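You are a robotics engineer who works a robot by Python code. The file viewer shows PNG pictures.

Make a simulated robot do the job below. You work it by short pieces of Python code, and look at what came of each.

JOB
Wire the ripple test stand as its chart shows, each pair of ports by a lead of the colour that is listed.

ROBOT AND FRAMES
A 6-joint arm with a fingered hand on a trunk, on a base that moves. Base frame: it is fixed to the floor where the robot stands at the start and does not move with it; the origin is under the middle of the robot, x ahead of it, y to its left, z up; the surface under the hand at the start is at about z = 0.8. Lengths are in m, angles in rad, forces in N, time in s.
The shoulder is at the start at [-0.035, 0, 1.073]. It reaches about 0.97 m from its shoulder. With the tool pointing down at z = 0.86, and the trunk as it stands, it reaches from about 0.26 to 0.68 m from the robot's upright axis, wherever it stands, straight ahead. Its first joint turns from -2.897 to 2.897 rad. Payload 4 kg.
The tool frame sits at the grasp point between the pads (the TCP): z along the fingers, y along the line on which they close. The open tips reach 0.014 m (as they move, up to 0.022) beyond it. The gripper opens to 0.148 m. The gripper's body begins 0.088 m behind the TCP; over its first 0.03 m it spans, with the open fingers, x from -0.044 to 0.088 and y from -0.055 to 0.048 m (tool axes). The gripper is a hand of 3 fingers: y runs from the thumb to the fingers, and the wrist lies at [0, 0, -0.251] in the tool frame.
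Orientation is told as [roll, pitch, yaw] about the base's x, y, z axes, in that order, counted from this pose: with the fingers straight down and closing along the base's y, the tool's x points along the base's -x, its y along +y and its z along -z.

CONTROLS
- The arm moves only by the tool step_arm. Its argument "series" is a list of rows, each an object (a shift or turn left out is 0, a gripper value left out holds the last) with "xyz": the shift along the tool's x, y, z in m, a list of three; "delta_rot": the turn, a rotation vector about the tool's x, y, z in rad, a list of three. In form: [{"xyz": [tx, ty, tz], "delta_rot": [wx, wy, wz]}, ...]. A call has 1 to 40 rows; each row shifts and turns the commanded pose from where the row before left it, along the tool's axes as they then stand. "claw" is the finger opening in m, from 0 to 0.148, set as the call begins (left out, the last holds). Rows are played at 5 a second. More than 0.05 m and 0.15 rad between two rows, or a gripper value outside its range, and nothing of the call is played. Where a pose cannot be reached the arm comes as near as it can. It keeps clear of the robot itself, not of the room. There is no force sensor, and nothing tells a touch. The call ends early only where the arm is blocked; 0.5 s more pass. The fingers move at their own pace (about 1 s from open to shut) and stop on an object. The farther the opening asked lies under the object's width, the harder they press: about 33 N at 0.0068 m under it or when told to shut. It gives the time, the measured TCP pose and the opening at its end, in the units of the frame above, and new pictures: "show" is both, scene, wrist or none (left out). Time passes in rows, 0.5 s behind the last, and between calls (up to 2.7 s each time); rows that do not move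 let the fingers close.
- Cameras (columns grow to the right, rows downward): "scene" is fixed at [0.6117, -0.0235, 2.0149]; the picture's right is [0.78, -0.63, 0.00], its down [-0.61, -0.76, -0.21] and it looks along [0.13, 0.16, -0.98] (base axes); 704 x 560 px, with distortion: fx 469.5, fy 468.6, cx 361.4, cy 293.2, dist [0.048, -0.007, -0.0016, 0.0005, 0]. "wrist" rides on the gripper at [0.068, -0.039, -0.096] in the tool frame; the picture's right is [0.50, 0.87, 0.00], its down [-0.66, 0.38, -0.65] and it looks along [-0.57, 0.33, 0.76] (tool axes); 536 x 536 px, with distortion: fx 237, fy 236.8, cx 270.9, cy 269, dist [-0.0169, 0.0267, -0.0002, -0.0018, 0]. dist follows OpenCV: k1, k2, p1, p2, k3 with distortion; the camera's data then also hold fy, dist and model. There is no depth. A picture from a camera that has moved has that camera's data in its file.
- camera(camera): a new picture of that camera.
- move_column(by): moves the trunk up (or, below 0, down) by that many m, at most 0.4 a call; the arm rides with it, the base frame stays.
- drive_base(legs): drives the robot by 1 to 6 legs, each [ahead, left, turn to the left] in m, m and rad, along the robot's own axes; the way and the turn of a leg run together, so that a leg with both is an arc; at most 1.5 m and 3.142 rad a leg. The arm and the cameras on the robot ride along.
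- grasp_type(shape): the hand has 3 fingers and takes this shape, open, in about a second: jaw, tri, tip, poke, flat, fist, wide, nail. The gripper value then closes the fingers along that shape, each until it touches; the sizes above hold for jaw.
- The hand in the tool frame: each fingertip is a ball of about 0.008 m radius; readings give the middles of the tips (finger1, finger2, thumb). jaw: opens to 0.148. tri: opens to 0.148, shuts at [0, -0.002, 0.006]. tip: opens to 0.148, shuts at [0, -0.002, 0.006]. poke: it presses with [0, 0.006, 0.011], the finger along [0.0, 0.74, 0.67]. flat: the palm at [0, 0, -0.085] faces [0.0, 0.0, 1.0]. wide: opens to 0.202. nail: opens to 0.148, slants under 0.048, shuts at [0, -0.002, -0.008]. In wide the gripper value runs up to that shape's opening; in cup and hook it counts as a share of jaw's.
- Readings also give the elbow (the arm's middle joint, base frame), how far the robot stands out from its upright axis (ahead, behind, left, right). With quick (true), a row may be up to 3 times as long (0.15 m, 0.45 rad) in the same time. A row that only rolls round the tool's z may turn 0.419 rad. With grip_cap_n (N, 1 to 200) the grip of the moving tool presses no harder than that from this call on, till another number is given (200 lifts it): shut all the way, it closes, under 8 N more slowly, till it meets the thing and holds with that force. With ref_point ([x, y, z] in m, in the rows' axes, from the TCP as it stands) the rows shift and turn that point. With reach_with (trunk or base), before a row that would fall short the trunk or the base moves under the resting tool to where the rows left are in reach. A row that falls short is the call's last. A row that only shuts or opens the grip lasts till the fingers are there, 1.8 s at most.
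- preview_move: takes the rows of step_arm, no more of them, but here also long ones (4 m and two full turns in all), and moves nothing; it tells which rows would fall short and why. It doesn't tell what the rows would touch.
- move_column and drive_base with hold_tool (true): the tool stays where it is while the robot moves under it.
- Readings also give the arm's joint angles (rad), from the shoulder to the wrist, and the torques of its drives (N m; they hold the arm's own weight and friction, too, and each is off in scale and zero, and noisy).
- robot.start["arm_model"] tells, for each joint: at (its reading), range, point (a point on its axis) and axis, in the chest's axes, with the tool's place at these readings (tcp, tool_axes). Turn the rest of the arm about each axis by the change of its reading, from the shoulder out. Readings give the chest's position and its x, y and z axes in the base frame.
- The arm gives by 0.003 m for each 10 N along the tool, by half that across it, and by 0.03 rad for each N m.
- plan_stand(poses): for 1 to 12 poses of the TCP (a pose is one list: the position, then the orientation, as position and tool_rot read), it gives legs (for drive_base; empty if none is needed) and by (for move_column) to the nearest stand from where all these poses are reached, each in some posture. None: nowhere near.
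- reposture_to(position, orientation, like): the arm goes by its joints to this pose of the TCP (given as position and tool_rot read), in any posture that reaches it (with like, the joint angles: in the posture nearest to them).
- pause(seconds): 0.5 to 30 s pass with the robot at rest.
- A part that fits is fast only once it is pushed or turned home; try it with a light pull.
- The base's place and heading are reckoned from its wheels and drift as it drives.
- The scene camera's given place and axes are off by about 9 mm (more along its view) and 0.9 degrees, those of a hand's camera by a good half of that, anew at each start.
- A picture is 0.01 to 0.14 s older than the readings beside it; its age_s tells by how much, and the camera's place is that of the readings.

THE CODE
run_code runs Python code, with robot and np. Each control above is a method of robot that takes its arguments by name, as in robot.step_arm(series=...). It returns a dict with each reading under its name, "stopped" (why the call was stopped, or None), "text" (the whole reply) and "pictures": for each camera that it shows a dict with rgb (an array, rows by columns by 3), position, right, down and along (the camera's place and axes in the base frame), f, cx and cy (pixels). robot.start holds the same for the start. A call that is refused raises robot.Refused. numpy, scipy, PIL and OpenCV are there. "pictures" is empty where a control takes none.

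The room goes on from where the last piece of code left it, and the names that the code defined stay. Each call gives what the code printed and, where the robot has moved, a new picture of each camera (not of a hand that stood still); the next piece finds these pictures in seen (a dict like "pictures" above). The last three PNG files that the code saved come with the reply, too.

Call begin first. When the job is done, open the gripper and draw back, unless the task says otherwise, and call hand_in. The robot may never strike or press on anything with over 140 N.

Request:
begin()

```text
The code runs in /workdir/runs/start0.
clock: 0.0
position: [0.4376, 0.0743, 1.1251]
tool_rot: [0.0, 0.001, 0.001]
opening: 0.1479
shape: jaw
fingertips: [[0.071, 0.0406, 0.007], [-0.0708, 0.041, 0.0061], [0.0004, -0.0825, 0.0064]]
joint angles: [-0.178, 0.096, 0.0, 1.559, -0.031, 1.321, -1.388]
joint torques: [-0.18, -14.44, -0.14, -7.78, 0.0, -0.23, -0.05]
elbow: [0.0963, 0.0134, 1.4247]
trunk travel left (down, up): [-0.225, 0.092]
robot x, y, heading: [-0.0028, 0.0003, 0.001]
stands out: [0.52, 0.302, 0.331, 0.26]
chest position: [-0.0634, -0.0003, 1.0786]
chest axes: [[0.9857, 0.0, -0.1686], [0.0, 1.0, 0.0], [0.1686, 0.0, 0.9857]]
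at 0 s; pictures: scene, wrist
```

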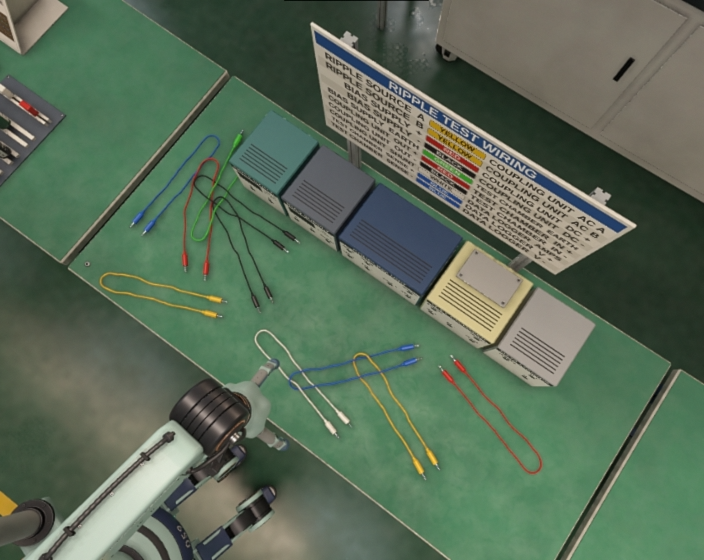

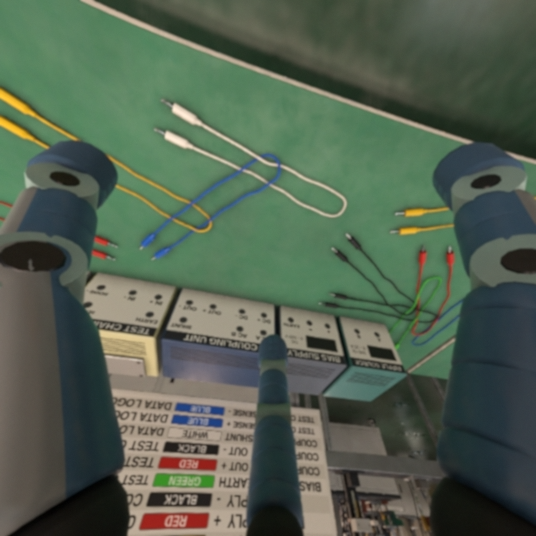

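```python
import cv2, json
from PIL import Image
print({k:v for k,v in robot.start.items() if k not in('pictures','text')})
for k,p in robot.start['pictures'].items():
    print(k,{a:b for a,b in p.items() if a!='rgb'})
s=robot.start['pictures']['scene']['rgb']
Image.fromarray(s[10:290,290:650]).resize((1440,1120),Image.LANCZOS).save('a.png')
Image.fromarray(s[100:500,60:620]).resize((1680,1200),Image.LANCZOS).save('b.png')
w=robot.start['pictures']['wrist']['rgb']
Image.fromarray(w[::-1,::-1]).resize((1340,1340),Image.LANCZOS).save('c.png')
```

```text
{'stopped': None, 'clock': 0.0, 'position': [0.4376, 0.0743, 1.1251], 'tool_rot': [0.0, 0.001, 0.001], 'opening': 0.1479, 'shape': 'jaw', 'fingertips': [[0.071, 0.0406, 0.007], [-0.0708, 0.041, 0.0061], [0.0004, -0.0825, 0.0064]], 'joint angles': [-0.178, 0.096, 0.0, 1.559, -0.031, 1.321, -1.388], 'joint torques': [-0.18, -14.44, -0.14, -7.78, 0.0, -0.23, -0.05], 'elbow': [0.0963, 0.0134, 1.4247], 'trunk travel left (down, up)': [-0.225, 0.092], 'robot x, y, heading': [-0.0028, 0.0003, 0.001], 'stands out': [0.52, 0.302, 0.331, 0.26], 'chest position': [-0.0634, -0.0003, 1.0786], 'chest axes': [[0.9857, 0.0, -0.1686], [0.0, 1.0, 0.0], [0.1686, 0.0, 0.9857]], 'arm_model': {'at': [-0.1775, 0.09564, 0.0, 1.55788, -0.03089, 1.32104, -1.38806], 'range': [[-2.86234, 2.86234], [-1.46608, 2.05949], [0.0, 0.0], [0.03491, 2.56563], [-2.86234, 2.86234], [-2.00713, 2.00713], [-3.00197, 3.00197]], 'point': [[0.03, 0.0, -0.1675], [0.03, 0.0, 0.0], [0.0406, 0.0019, 0.1118], [0.1024, 0.013, 0.3691], [0.214, 0.033, 0.3978], [0.4445, 0.0744, 0.3784], [0.4564, 0.0744, 0.3094]], 'axis': [[0.0, 0.0, -1.0], [-0.1766, 0.9843, 0.0], [0.0, 0.0, 0.0], [-0.1766, 0.9843, 0.0], [0.9809, 0.176, -0.0826], [-0.1791, 0.9834, -0.0308], [0.169, -0.0001, -0.9856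]], 'slides': [False, False, False, False, False, False, False], 'tcp': [0.4869, 0.0744, 0.1313], 'tool_axes': [[-0.9856, 0.0, -0.169], [0.0, 1.0, -0.0001], [0.169, -0.0001, -0.9856]]}}
scene {'position': array([ 0.6117, -0.0235,  2.0149]), 'right': array([ 0.7806, -0.6251,  0.    ]), 'down': array([-0.6111, -0.7631, -0.2105]), 'along': array([ 0.1316,  0.1643, -0.9776]), 'f': 469.5, 'cx': 361.4, 'cy': 293.2, 'fy': 468.6, 'dist': array([ 0.048 , -0.007 , -0.0016,  0.0005,  0.    ]), 'model': 'radial', 'age_s': 0.096}
wrist {'position': array([0.3709, 0.0362, 1.2221]), 'right': array([-5.005e-01,  8.657e-01,  5.000e-04]), 'down': array([0.6545, 0.378 , 0.6548]), 'along': array([ 0.5666,  0.3281, -0.7558]), 'f': 237.0, 'cx': 270.9, 'cy': 269.0, 'fy': 236.8, 'dist': array([-0.0169,  0.0267, -0.0002, -0.0018,  0.    ]), 'model': 'radial', 'age_s': 0.047}
at 0 s; pictures: a.png, b.png, c.png
```

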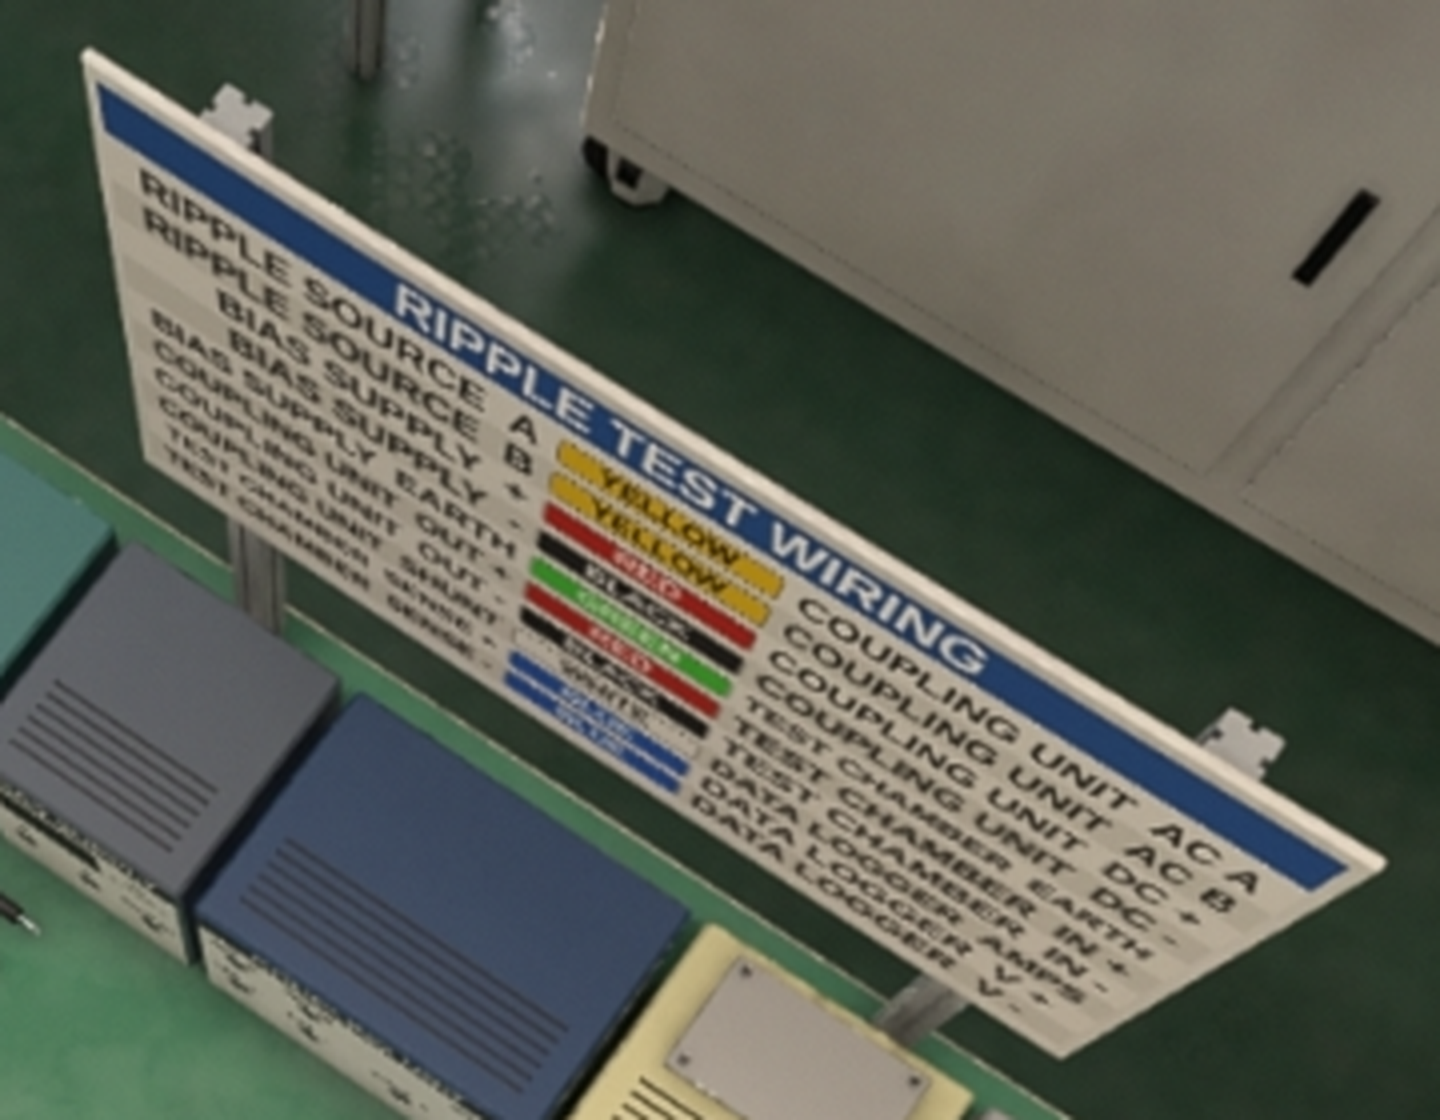

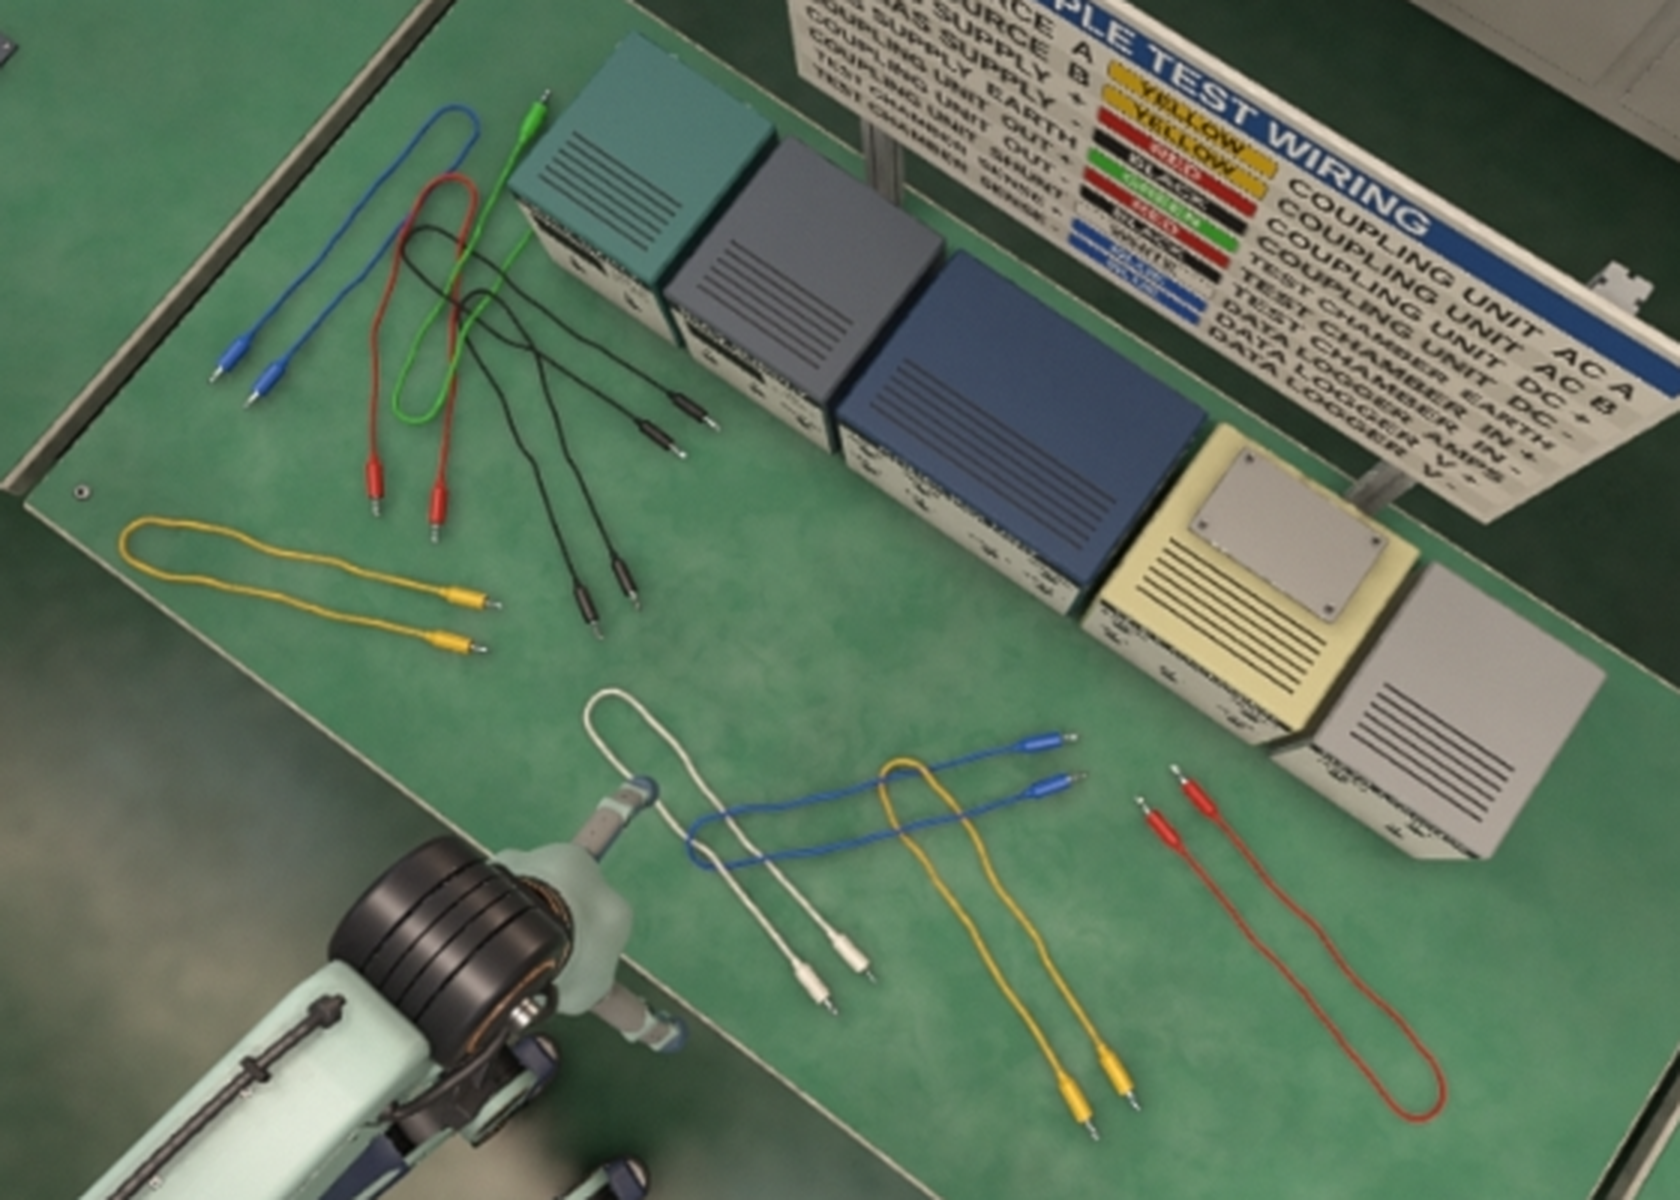

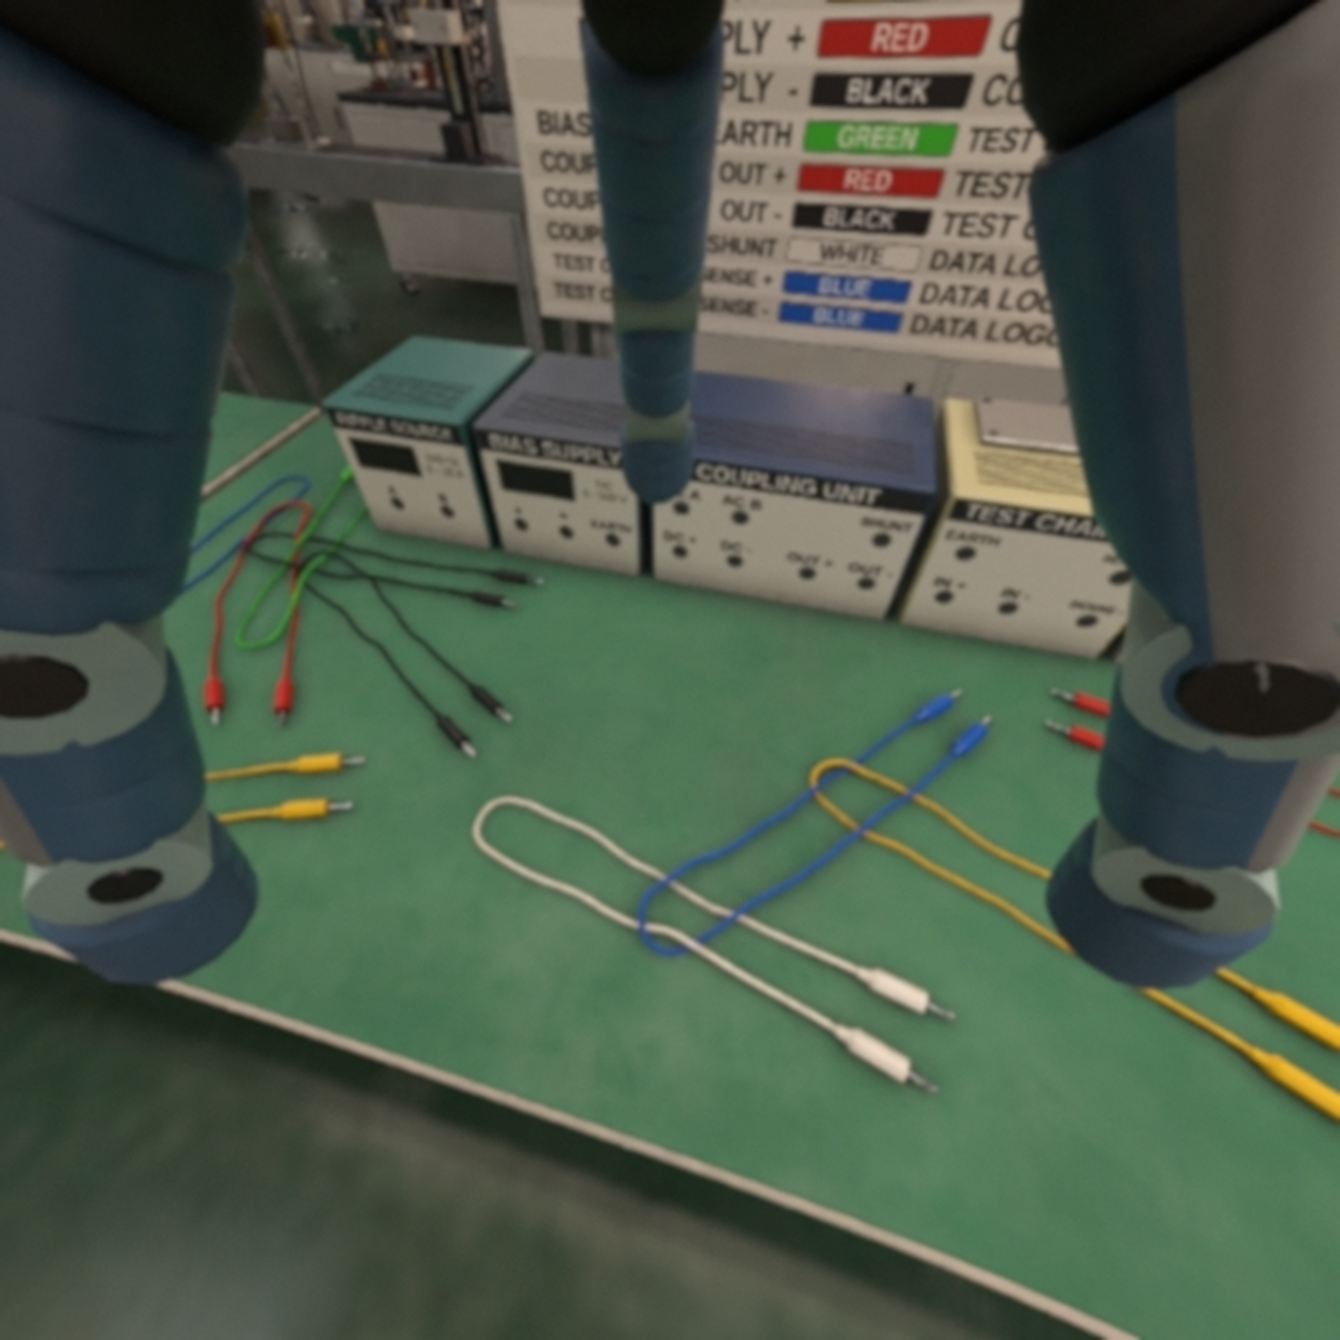

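```python
from scipy.spatial.transform import Rotation as Rot
np.set_printoptions(precision=4,suppress=True,linewidth=150)
R0=np.diag([-1.,1,-1])
def rpy2R(r): return Rot.from_euler('xyz',r).as_matrix()@R0
def R2rpy(R): return Rot.from_matrix(R@R0.T).as_euler('xyz')
def Kof(p): return np.array([[p['f'],0,p['cx']],[0,p['fy'],p['cy']],[0,0,1.]])
def camR(p): return np.array([p['right'],p['down'],p['along']]).T
def ray(p,uv):
    n=cv2.undistortPointsIter(np.array([[uv]],float),Kof(p),np.array(p['dist']),None,None,(3,50,1e-9))[0,0]
    d=camR(p)@np.array([n[0],n[1],1]); return np.array(p['position']),d/np.linalg.norm(d)
def onz(p,uv,z):
    o,d=ray(p,uv); return o+d*(z-o[2])/d[2]
def proj(p,X):
    X=np.atleast_2d(X).astype(float)
    c=(X-p['position'])@camR(p)
    return cv2.projectPoints(c,np.zeros(3),np.zeros(3),Kof(p),np.array(p['dist']))[0][:,0]
S0=robot.start['pictures']['scene']; W0=robot.start['pictures']['wrist']
def b2s(u,v): return (60+(u+.5)/3-.5,100+(v+.5)/3-.5)
pts={'blueL1':[(213,379),(245,340)],'blueL2':[(249,404),(283,363)],'redL1':[(376,514),(373,458)],'redL2':[(435,540),(440,482)],
'blkA1':[(718,427),(672,395)],'blkA2':[(685,456),(640,423)],'blkB1':[(637,607),(617,560)],'blkB2':[(600,636),(580,585)],
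'yelL1':[(500,605),(447,594)],'yelL2':[(486,650),(430,637)],'wh1':[(873,980),(835,935)],'wh2':[(835,1012),(800,965)],
'blueR1':[(1077,737),(1020,746)],'blueR2':[(1085,776),(1030,792)],'yelR1':[(1137,1108),(1105,1050)],'yelR2':[(1095,1138),(1063,1075)],
'redR1':[(1175,768),(1214,815)],'redR2':[(1138,799),(1177,845)],'grn1':[(547,91),(525,142)]}
for k,(a,b) in pts.items():
    A=onz(S0,b2s(*a),.806);B=onz(S0,b2s(*b),.806);d=A-B
    print(k,A,B,round(np.linalg.norm(d),3),round(np.degrees(np.arctan2(d[1],d[0]))))
for k,a in {'tabFL':(25,505),'tabF':(940,1198),'tabBL':(500,-70),'rs_botR':(678,342),'bs_botR':(835,452),'cu_botR':(1070,615),'tc_botL':(1083,625),'tc_botR':(1255,745),'dl_botL':(1272,757),'dl_botR':(1415,857)}.items():
    print(k,onz(S0,b2s(*a),.8))
```

```text
blueL1 [0.406  0.7109 0.806 ] [0.4486 0.7246 0.806 ] 0.045 -162
blueL2 [0.4178 0.6717 0.806 ] [0.4628 0.6855 0.806 ] 0.047 -163
redL1 [0.4478 0.518  0.806 ] [0.4749 0.5622 0.806 ] 0.052 -121
redL2 [0.4745 0.4664 0.806 ] [0.5083 0.5073 0.806 ] 0.053 -130
blkA1 [0.7315 0.395  0.806 ] [0.7175 0.4449 0.806 ] 0.052 -74
blkA2 [0.6921 0.3917 0.806 ] [0.6792 0.4415 0.806 ] 0.051 -75
blkB1 [0.5768 0.3076 0.806 ] [0.5882 0.3525 0.806 ] 0.046 -104
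blkB2 [0.5365 0.3069 0.806 ] [0.5497 0.3545 0.806 ] 0.049 -105
yelL1 [0.485  0.3833 0.806 ] [0.4548 0.42   0.806 ] 0.047 -51
yelL2 [0.4526 0.3583 0.806 ] [0.4216 0.3977 0.806 ] 0.05 -52
wh1 [ 0.5424 -0.0674  0.806 ] [ 0.5401 -0.0195  0.806 ] 0.048 -87
wh2 [ 0.5024 -0.0677  0.806 ] [ 0.5028 -0.0203  0.806 ] 0.047 -90
blueR1 [ 0.8034 -0.0195  0.806 ] [0.7604 0.005  0.806 ] 0.05 -30
blueR2 [ 0.7873 -0.0491  0.806 ] [ 0.7421 -0.0303  0.806 ] 0.049 -23
yelR1 [ 0.6475 -0.2781  0.806 ] [ 0.6562 -0.2283  0.806 ] 0.051 -100
yelR2 [ 0.6062 -0.2743  0.806 ] [ 0.617  -0.2218  0.806 ] 0.054 -102
redR1 [ 0.8514 -0.0917  0.806 ] [ 0.8511 -0.1419  0.806 ] 0.05 90
redR2 [ 0.8098 -0.0919  0.806 ] [ 0.8103 -0.1413  0.806 ] 0.049 91
grn1 [0.8061 0.7578 0.806 ] [0.7594 0.7283 0.806 ] 0.055 32
tabFL [0.2141 0.7162 0.8   ]
tabF [ 0.48   -0.2323  0.8   ]
tabBL [0.8716 0.9265 0.8   ]
rs_botR [0.7528 0.4845 0.8   ]
bs_botR [0.8    0.3127 0.8   ]
cu_botR [0.8687 0.0662 0.8   ]
tc_botL [0.8718 0.0522 0.8   ]
tc_botR [ 0.919  -0.1198  0.8   ]
dl_botL [ 0.9234 -0.1365  0.8   ]
dl_botR [ 0.9606 -0.2731  0.8   ]
at 0 s; pictures: none, as the robot has not moved
```

```python
def save(img,name,scale=2,rot=False,crop=None):
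    if crop is not None:
        x0,y0,x1,y1=[int(c) for c in crop]; img=img[max(y0,0):y1,max(x0,0):x1]
    if rot: img=img[::-1,::-1]
    im=Image.fromarray(np.ascontiguousarray(img)); im.resize((int(im.width*scale),int(im.height*scale)),Image.BICUBIC).save(name)
Z={'xyz':[0,0,0]}
ims=[]
for sh in ['jaw','tri','tip','nail']:
    r=robot.grasp_type(shape=sh)
    row=[]
    for c in [0.047,0.03,0.02,0.012,0.0]:
        r=robot.step_arm(series=[Z]*3,claw=c,show='wrist')
        print(sh,c,r['opening'],r['fingertips'],r['position'])
        if c in(0.03,0.012): row.append(r['pictures']['wrist']['rgb'][::-1,::-1])
    ims.append(np.vstack(row))
save(np.hstack(ims),'a.png',1)
print(r['text'])
```

```text
jaw 0.047 0.0463 [[0.0269, 0.015, 0.006], [-0.0267, 0.0152, 0.0061], [0.0, -0.0318, 0.0059]] [0.4376, 0.0743, 1.1251]
jaw 0.03 0.0302 [[0.0189, 0.0104, 0.0053], [-0.0193, 0.0112, 0.0046], [-0.0009, -0.0234, 0.0065]] [0.4376, 0.0742, 1.1251]
jaw 0.02 0.0178 [[0.011, 0.0059, 0.0038], [-0.0113, 0.0055, 0.0041], [-0.0003, -0.0134, 0.0055]] [0.4377, 0.0743, 1.1251]
jaw 0.012 0.0121 [[0.0119, 0.0062, 0.006], [-0.0121, 0.0052, 0.0059], [-0.0003, -0.0142, 0.006]] [0.4376, 0.0743, 1.1251]
jaw 0.0 0.0 [[0.005, 0.0043, 0.0047], [-0.0049, 0.0038, 0.0042], [0.0002, -0.0037, 0.0052]] [0.4376, 0.0743, 1.1251]
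tri 0.047 0.0467 [[0.0268, 0.0142, 0.0055], [-0.0271, 0.0157, 0.0057], [-0.0003, -0.0313, 0.0057]] [0.4377, 0.0743, 1.1251]
tri 0.03 0.0294 [[0.0193, 0.0108, 0.0068], [-0.0196, 0.0108, 0.0057], [-0.0004, -0.0218, 0.0059]] [0.4377, 0.0743, 1.1251]
tri 0.02 0.0201 [[0.0142, 0.0081, 0.0044], [-0.0126, 0.0076, 0.0047], [0.0, -0.0153, 0.0047]] [0.4377, 0.0743, 1.1251]
tri 0.012 0.0127 [[0.0122, 0.0065, 0.006], [-0.0118, 0.0068, 0.0057], [0.0007, -0.0139, 0.0054]] [0.4376, 0.0743, 1.1251]
tri 0.0 0.0 [[0.0049, 0.0032, 0.0061], [-0.0051, 0.0027, 0.0048], [0.0, -0.0046, 0.0052]] [0.4377, 0.0743, 1.1251]
tip 0.047 0.0477 [[0.0275, 0.0146, 0.0063], [-0.0271, 0.0147, 0.0059], [0.0006, -0.0302, 0.0064]] [0.4376, 0.0743, 1.1251]
tip 0.03 0.0311 [[0.0192, 0.0116, 0.0048], [-0.0186, 0.0106, 0.0051], [0.0002, -0.0234, 0.006]] [0.4376, 0.0743, 1.1251]
tip 0.02 0.0181 [[0.014, 0.0083, 0.0058], [-0.0145, 0.0076, 0.0049], [0.0001, -0.0168, 0.0056]] [0.4377, 0.0743, 1.1251]
tip 0.012 0.0114 [[0.012, 0.0061, 0.0061], [-0.0113, 0.006, 0.0059], [0.0, -0.0146, 0.0058]] [0.4376, 0.0743, 1.1251]
tip 0.0 0.0001 [[0.0053, 0.0044, 0.0064], [-0.0052, 0.004, 0.0054], [-0.0007, -0.0038, 0.0074]] [0.4376, 0.0743, 1.1251]
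nail 0.047 0.0475 [[0.0274, 0.0168, -0.0084], [-0.0266, 0.0142, -0.0075], [-0.0006, -0.0323, -0.0077]] [0.4376, 0.0742, 1.1251]
nail 0.03 0.029 [[0.0201, 0.0108, -0.0077], [-0.0202, 0.0114, -0.0073], [0.0001, -0.0233, -0.0081]] [0.4376, 0.0742, 1.1251]
nail 0.02 0.0181 [[0.015, 0.0083, -0.0071], [-0.0149, 0.0084, -0.0076], [-0.0001, -0.0177, -0.0083]] [0.4376, 0.0743, 1.1251]
nail 0.012 0.012 [[0.0117, 0.0071, -0.0085], [-0.0116, 0.0067, -0.0085], [0.0002, -0.0136, -0.0083]] [0.4376, 0.0742, 1.1251]
nail 0.0 0.0001 [[0.0059, 0.0045, -0.0076], [-0.0047, 0.0041, -0.0075], [0.0003, -0.0043, -0.008]] [0.4376, 0.0742, 1.1251]
clock: 34.7
position: [0.4376, 0.0742, 1.1251]
tool_rot: [0.0, 0.001, 0.001]
opening: 0.0001
shape: nail
fingertips: [[0.0059, 0.0045, -0.0076], [-0.0047, 0.0041, -0.0075], [0.0003, -0.0043, -0.008]]
joint angles: [-0.178, 0.096, 0.0, 1.559, -0.031, 1.321, -1.388]
joint torques: [-0.2, -14.79, 0.25, -8.01, 0.06, -0.17, -0.07]
elbow: [0.0963, 0.0134, 1.4247]
joints allow a turn about the tool's z of: [4.363, -1.571]
trunk travel left (down, up): [-0.225, 0.092]
robot x, y, heading: [-0.0028, 0.0003, 0.001]
stands out: [0.495, 0.302, 0.331, 0.26]
chest position: [-0.0634, -0.0003, 1.0786]
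chest axes: [[0.9857, 0.0, -0.1686], [0.0, 1.0, 0.0], [0.1686, 0.0, 0.9857]]
at 35 s; pictures: scene, wrist
```

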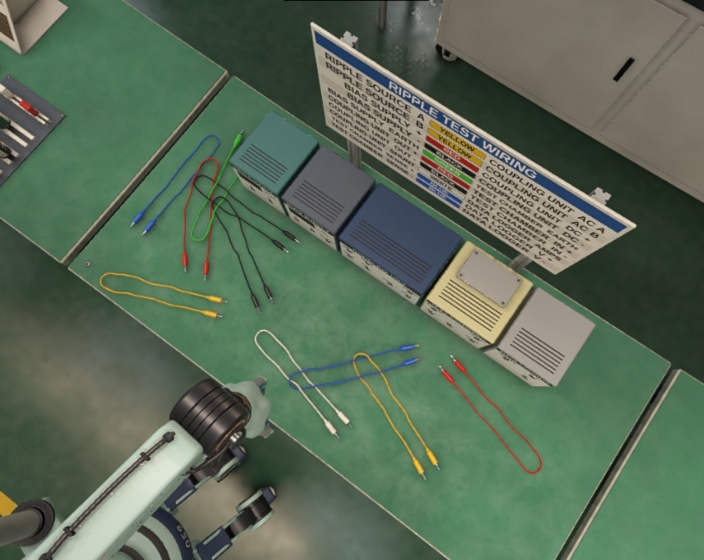

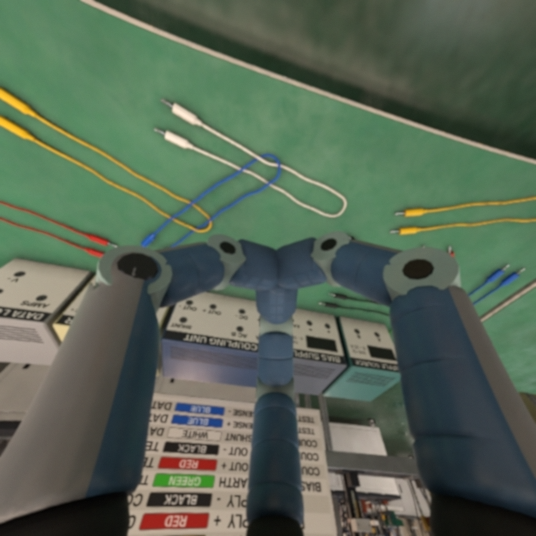

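View /workdir/runs/start0/a.png

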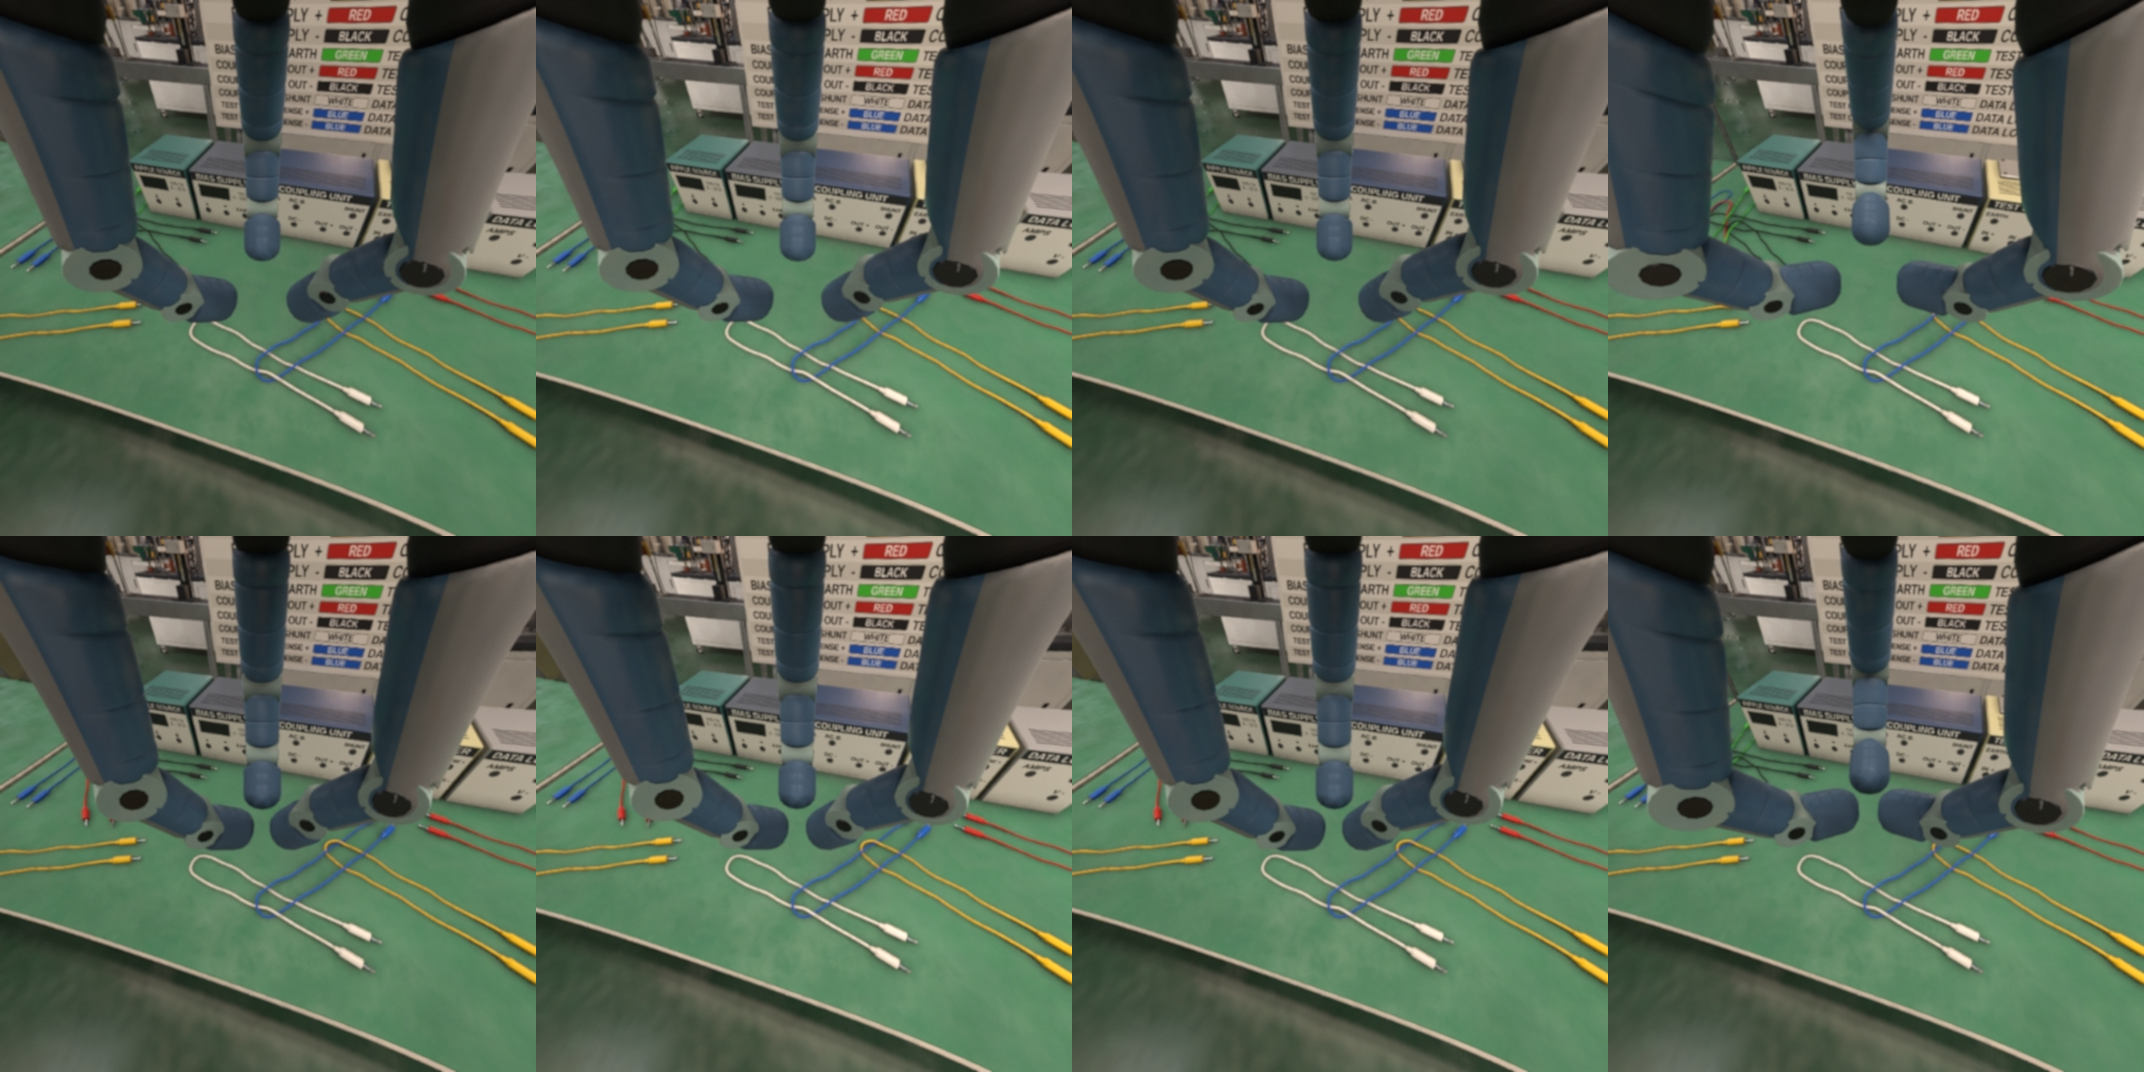

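```python
LAST={}
def upd(r):
    LAST.clear(); LAST.update(r); return r
def pose(r=None):
    r=r or LAST
    return np.array(r['position']),rpy2R(r['tool_rot'])
upd(r)
ims=[]
for sh in ['poke','flat','fist','wide']:
    r=upd(robot.grasp_type(shape=sh))
    a=robot.camera(camera='wrist')['pictures']['wrist']['rgb'][::-1,::-1]
    print(sh,r['opening'],r['fingertips'])
    r=upd(robot.step_arm(series=[Z]*3,claw=0.012,show='wrist'))
    print(sh,r['opening'],r['fingertips'])
    ims.append(np.vstack([a,r['pictures']['wrist']['rgb'][::-1,::-1]]))
save(np.hstack(ims),'shapes2.png',0.75)
r=upd(robot.grasp_type(shape='jaw'))
```

```text
poke 0.0001 [[0.0153, 0.0097, -0.0304], [-0.0147, 0.0093, -0.0301], [-0.0003, 0.0043, 0.0046]]
poke 0.0001 [[0.0157, 0.0093, -0.0325], [-0.0172, 0.0092, -0.0315], [0.0002, 0.0011, 0.006]]
flat 0.1423 [[0.0131, 0.0129, 0.0141], [-0.016, 0.0093, 0.015], [-0.0002, 0.0311, -0.0079]]
flat 0.1423 [[0.0128, 0.0113, 0.0141], [-0.015, 0.008, 0.0151], [0.0001, 0.0338, -0.0117]]
fist 0.0001 [[-0.0215, -0.0106, -0.0276], [0.0158, -0.0146, -0.0513], [0.0004, 0.0437, -0.0485]]
fist 0.0001 [[-0.0223, -0.01, -0.0299], [0.0159, -0.0124, -0.0536], [0.0003, 0.0448, -0.0548]]
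wide 0.1579 [[0.0793, 0.0458, 0.002], [-0.0781, 0.0412, 0.0032], [-0.0003, -0.0924, -0.0007]]
wide 0.0122 [[0.0122, 0.0066, 0.0051], [-0.013, 0.0077, 0.0058], [0.0005, -0.0142, 0.0066]]
at 61 s; pictures: scene, wrist, shapes2.png
```

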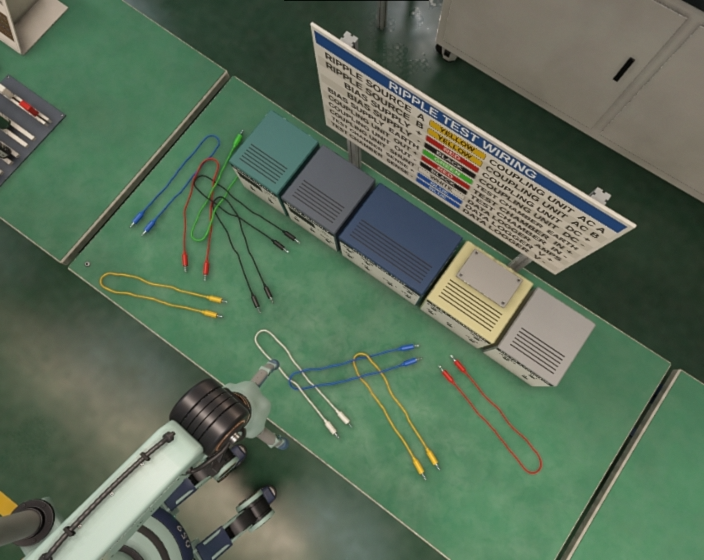

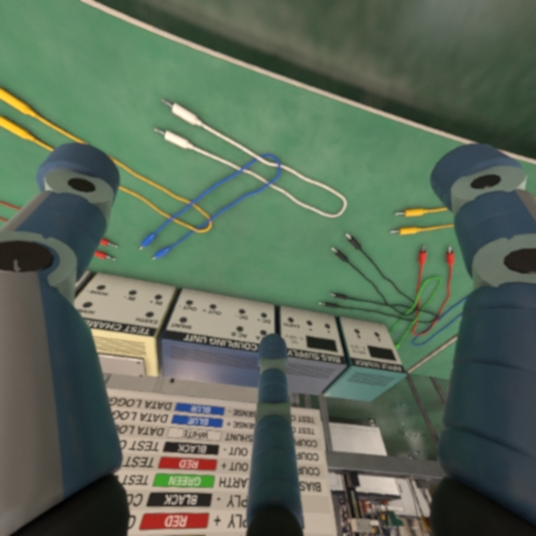

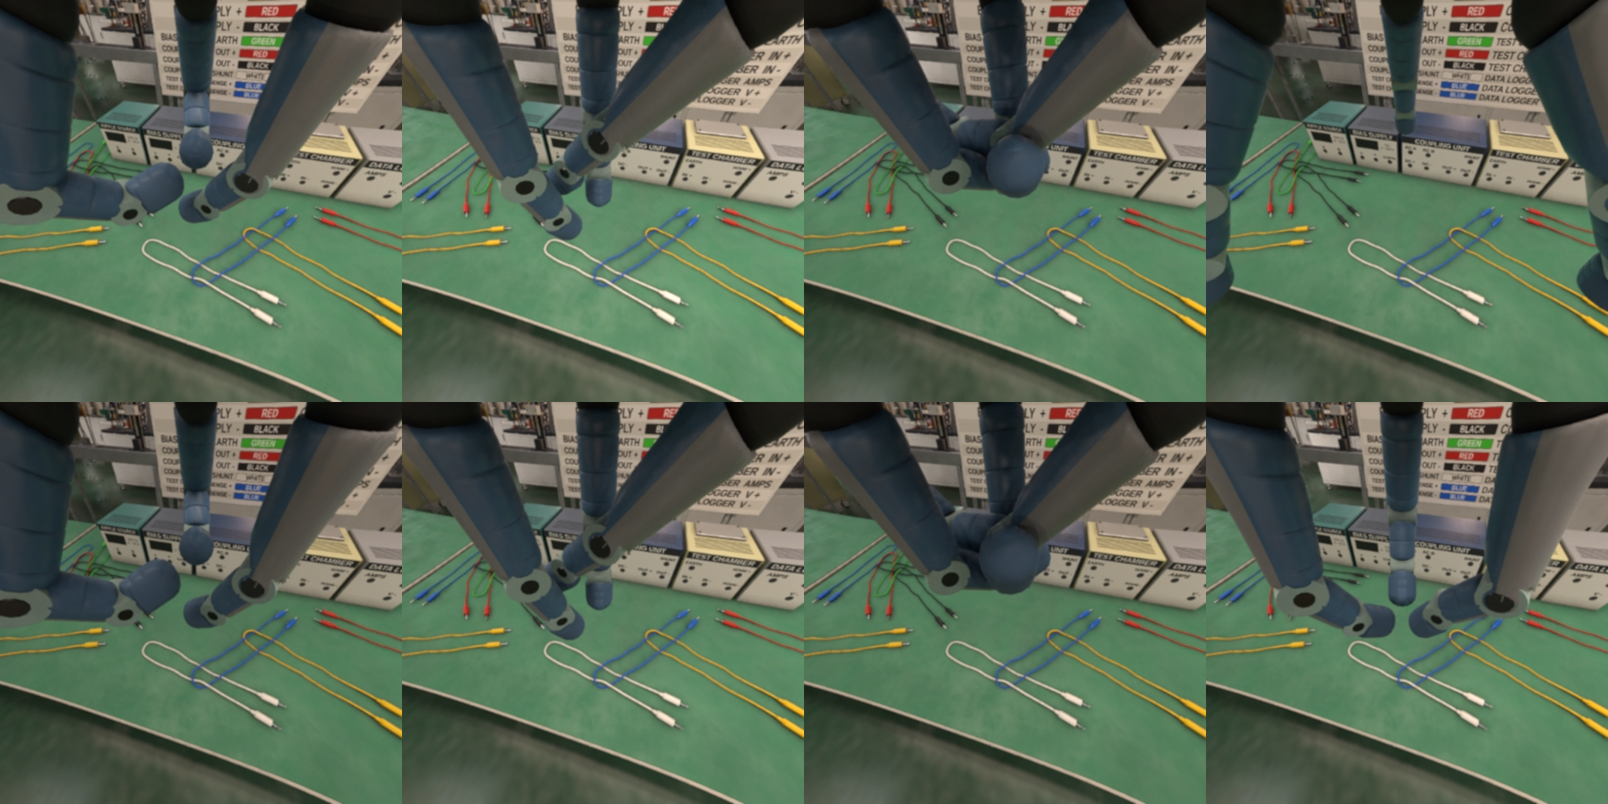

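```python
D=np.radians
def Rz(a): return Rot.from_rotvec([0,0,a]).as_matrix()
def Ry(a): return Rot.from_rotvec([0,a,0]).as_matrix()
def Rx(a): return Rot.from_rotvec([a,0,0]).as_matrix()
def ori(psi,th,phi): return Rz(D(psi))@Ry(-D(th))@R0@Rz(np.pi-D(phi))
def mkrows(p0,Ra,p1,Rb,step=0.03,rstep=0.1):
    rv=Rot.from_matrix(Ra.T@Rb).as_rotvec()
    n=int(max(1,np.ceil(np.linalg.norm(p1-p0)/step-1e-6),np.ceil(np.linalg.norm(rv)/rstep-1e-6)))
    rows=[];R=Ra.copy();dR=Rot.from_rotvec(rv/n).as_matrix()
    for i in range(n):
        rows.append({'xyz':(R.T@(p1-p0)/n).tolist(),'delta_rot':(rv/n).tolist()});R=R@dR
    return rows
def play(rows,show=None,**kw):
    for i in range(0,len(rows),40):
        a=dict(kw)
        if show and i+40>=len(rows): a['show']=show
        r=upd(robot.step_arm(series=rows[i:i+40],**a))
        if r['stopped']: print('STOPPED',r['stopped']); break
    return r
def goto(p,R=None,step=0.03,rstep=0.1,show=None,**kw):
    p0,Ra=pose(); R=Ra if R is None else R; p=np.array(p,float)
    r=play(mkrows(p0,Ra,p,R,step,rstep),show=show,**kw)
    q,Q=pose(); e=np.linalg.norm(q-p); er=np.linalg.norm(Rot.from_matrix(Q.T@R).as_rotvec())
    if e>0.003 or er>0.03: print('goto err',q-p,round(er,3))
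    return r
def prev(p,R):
    p0,Ra=pose(); r=robot.preview_move(series=mkrows(p0,Ra,np.array(p,float),R,0.1,0.3)); return r
PSI=15.5
U=np.array([np.cos(D(PSI)),np.sin(D(PSI)),0]);V=np.array([-U[1],U[0],0]);EZ=np.array([0,0,1.])
def B(u,v,z): return U*u+V*v+EZ*z
for v in (0.35,0.15,-0.05,-0.25,-0.42):
    print(v,prev(B(0.70,v,0.93),ori(PSI,25,150))['text'])
```

```text
0.35 every row is in reach
fingertips at the last pose, as now bent (base frame): [[0.53, 0.583, 0.907], [0.656, 0.545, 0.959], [0.567, 0.447, 0.907]]
0.15 every row is in reach
fingertips at the last pose, as now bent (base frame): [[0.583, 0.391, 0.907], [0.709, 0.352, 0.959], [0.621, 0.254, 0.907]]
-0.05 every row is in reach
fingertips at the last pose, as now bent (base frame): [[0.636, 0.198, 0.908], [0.762, 0.159, 0.96], [0.674, 0.061, 0.908]]
-0.25 every row is in reach
fingertips at the last pose, as now bent (base frame): [[0.689, 0.005, 0.908], [0.816, -0.034, 0.96], [0.727, -0.132, 0.908]]
-0.42 would fall short: row 5 (row 5: the arm is stretched; short by 0.068 m and 0.07 rad; no clear posture reaches the last pose from here; it does with the base 0.1 m ahead and 0.0 to the left; it does with the tool turned by [-0.105, -0.506, -0.105] rad about the base axes; with reach_with the robot looks for a place from which the rows are in reach)
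fingertips at the last pose, as now bent (base frame): [[0.735, -0.159, 0.908], [0.861, -0.197, 0.96], [0.772, -0.295, 0.908]]
at 61 s; pictures: scene, wrist
```

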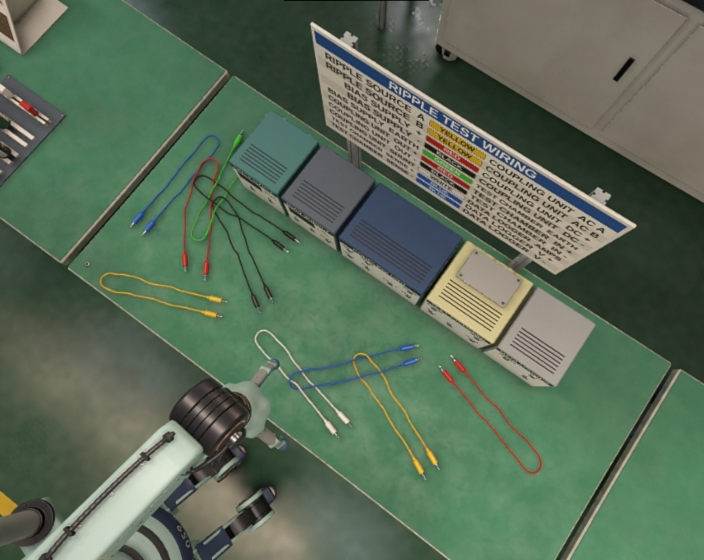

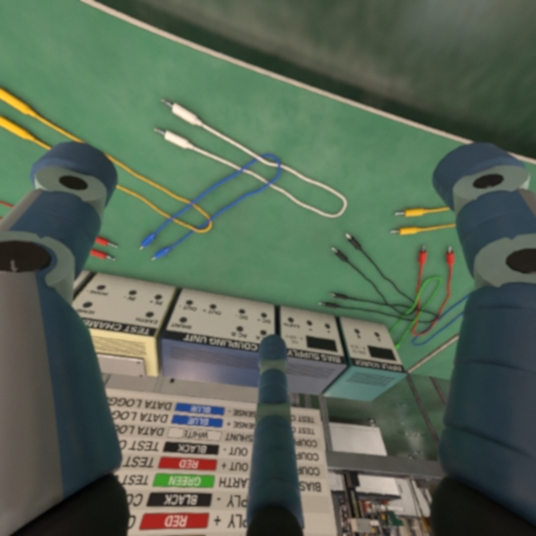

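```python
VIEWS=[]
def snap(r=None):
    r=robot.camera(camera='wrist')
    p=dict(r['pictures']['wrist']); p['tp'],p['tR']=pose(); return p
ims=[]
for v in (0.08,-0.15):
    goto(B(0.68,v,1.14),ori(PSI,48,150),0.04,0.12); robot.pause(seconds=0.5)
    p=snap(); ims.append(p['rgb'][::-1,::-1][60:400])
save(np.vstack(ims),'chart.png',2.2)
for (u,v,z,ps,th) in [(0.70,-0.33,0.93,PSI-20,28),(0.70,-0.22,0.93,PSI,25),(0.70,-0.05,0.93,PSI,25),(0.70,0.13,0.93,PSI,25),(0.70,0.32,0.93,PSI+10,25)]:
    if not VIEWS: goto(B(0.66,-0.25,1.0),ori(ps,th,150),0.04,0.12)
    goto(B(u,v,z),ori(ps,th,150),0.04,0.12); upd(robot.pause(seconds=0.5))
    VIEWS.append(snap())
    print(LAST['position'],LAST['tool_rot'],LAST['chest position'])
save(np.vstack([np.hstack([VIEWS[i]['rgb'][::-1,::-1][130:400,70:470] for i in pr]) for pr in((1,0),(3,2))]),'sv.png',2.2)
```

```text
[0.7624, -0.1304, 0.9286] [0.267, -0.417, -0.662] [-0.0635, -0.0002, 1.0786]
[0.7329, -0.0258, 0.9307] [0.224, -0.372, -0.299] [-0.0634, -0.0003, 1.0786]
[0.6872, 0.139, 0.9279] [0.225, -0.375, -0.292] [-0.0634, -0.0003, 1.0786]
[0.64, 0.3121, 0.9322] [0.234, -0.379, -0.294] [-0.0634, -0.0004, 1.0786]
[0.5899, 0.4962, 0.9295] [0.227, -0.37, -0.128] [-0.0634, -0.0004, 1.0786]
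at 76 s; pictures: scene, wrist, chart.png, sv.png
```

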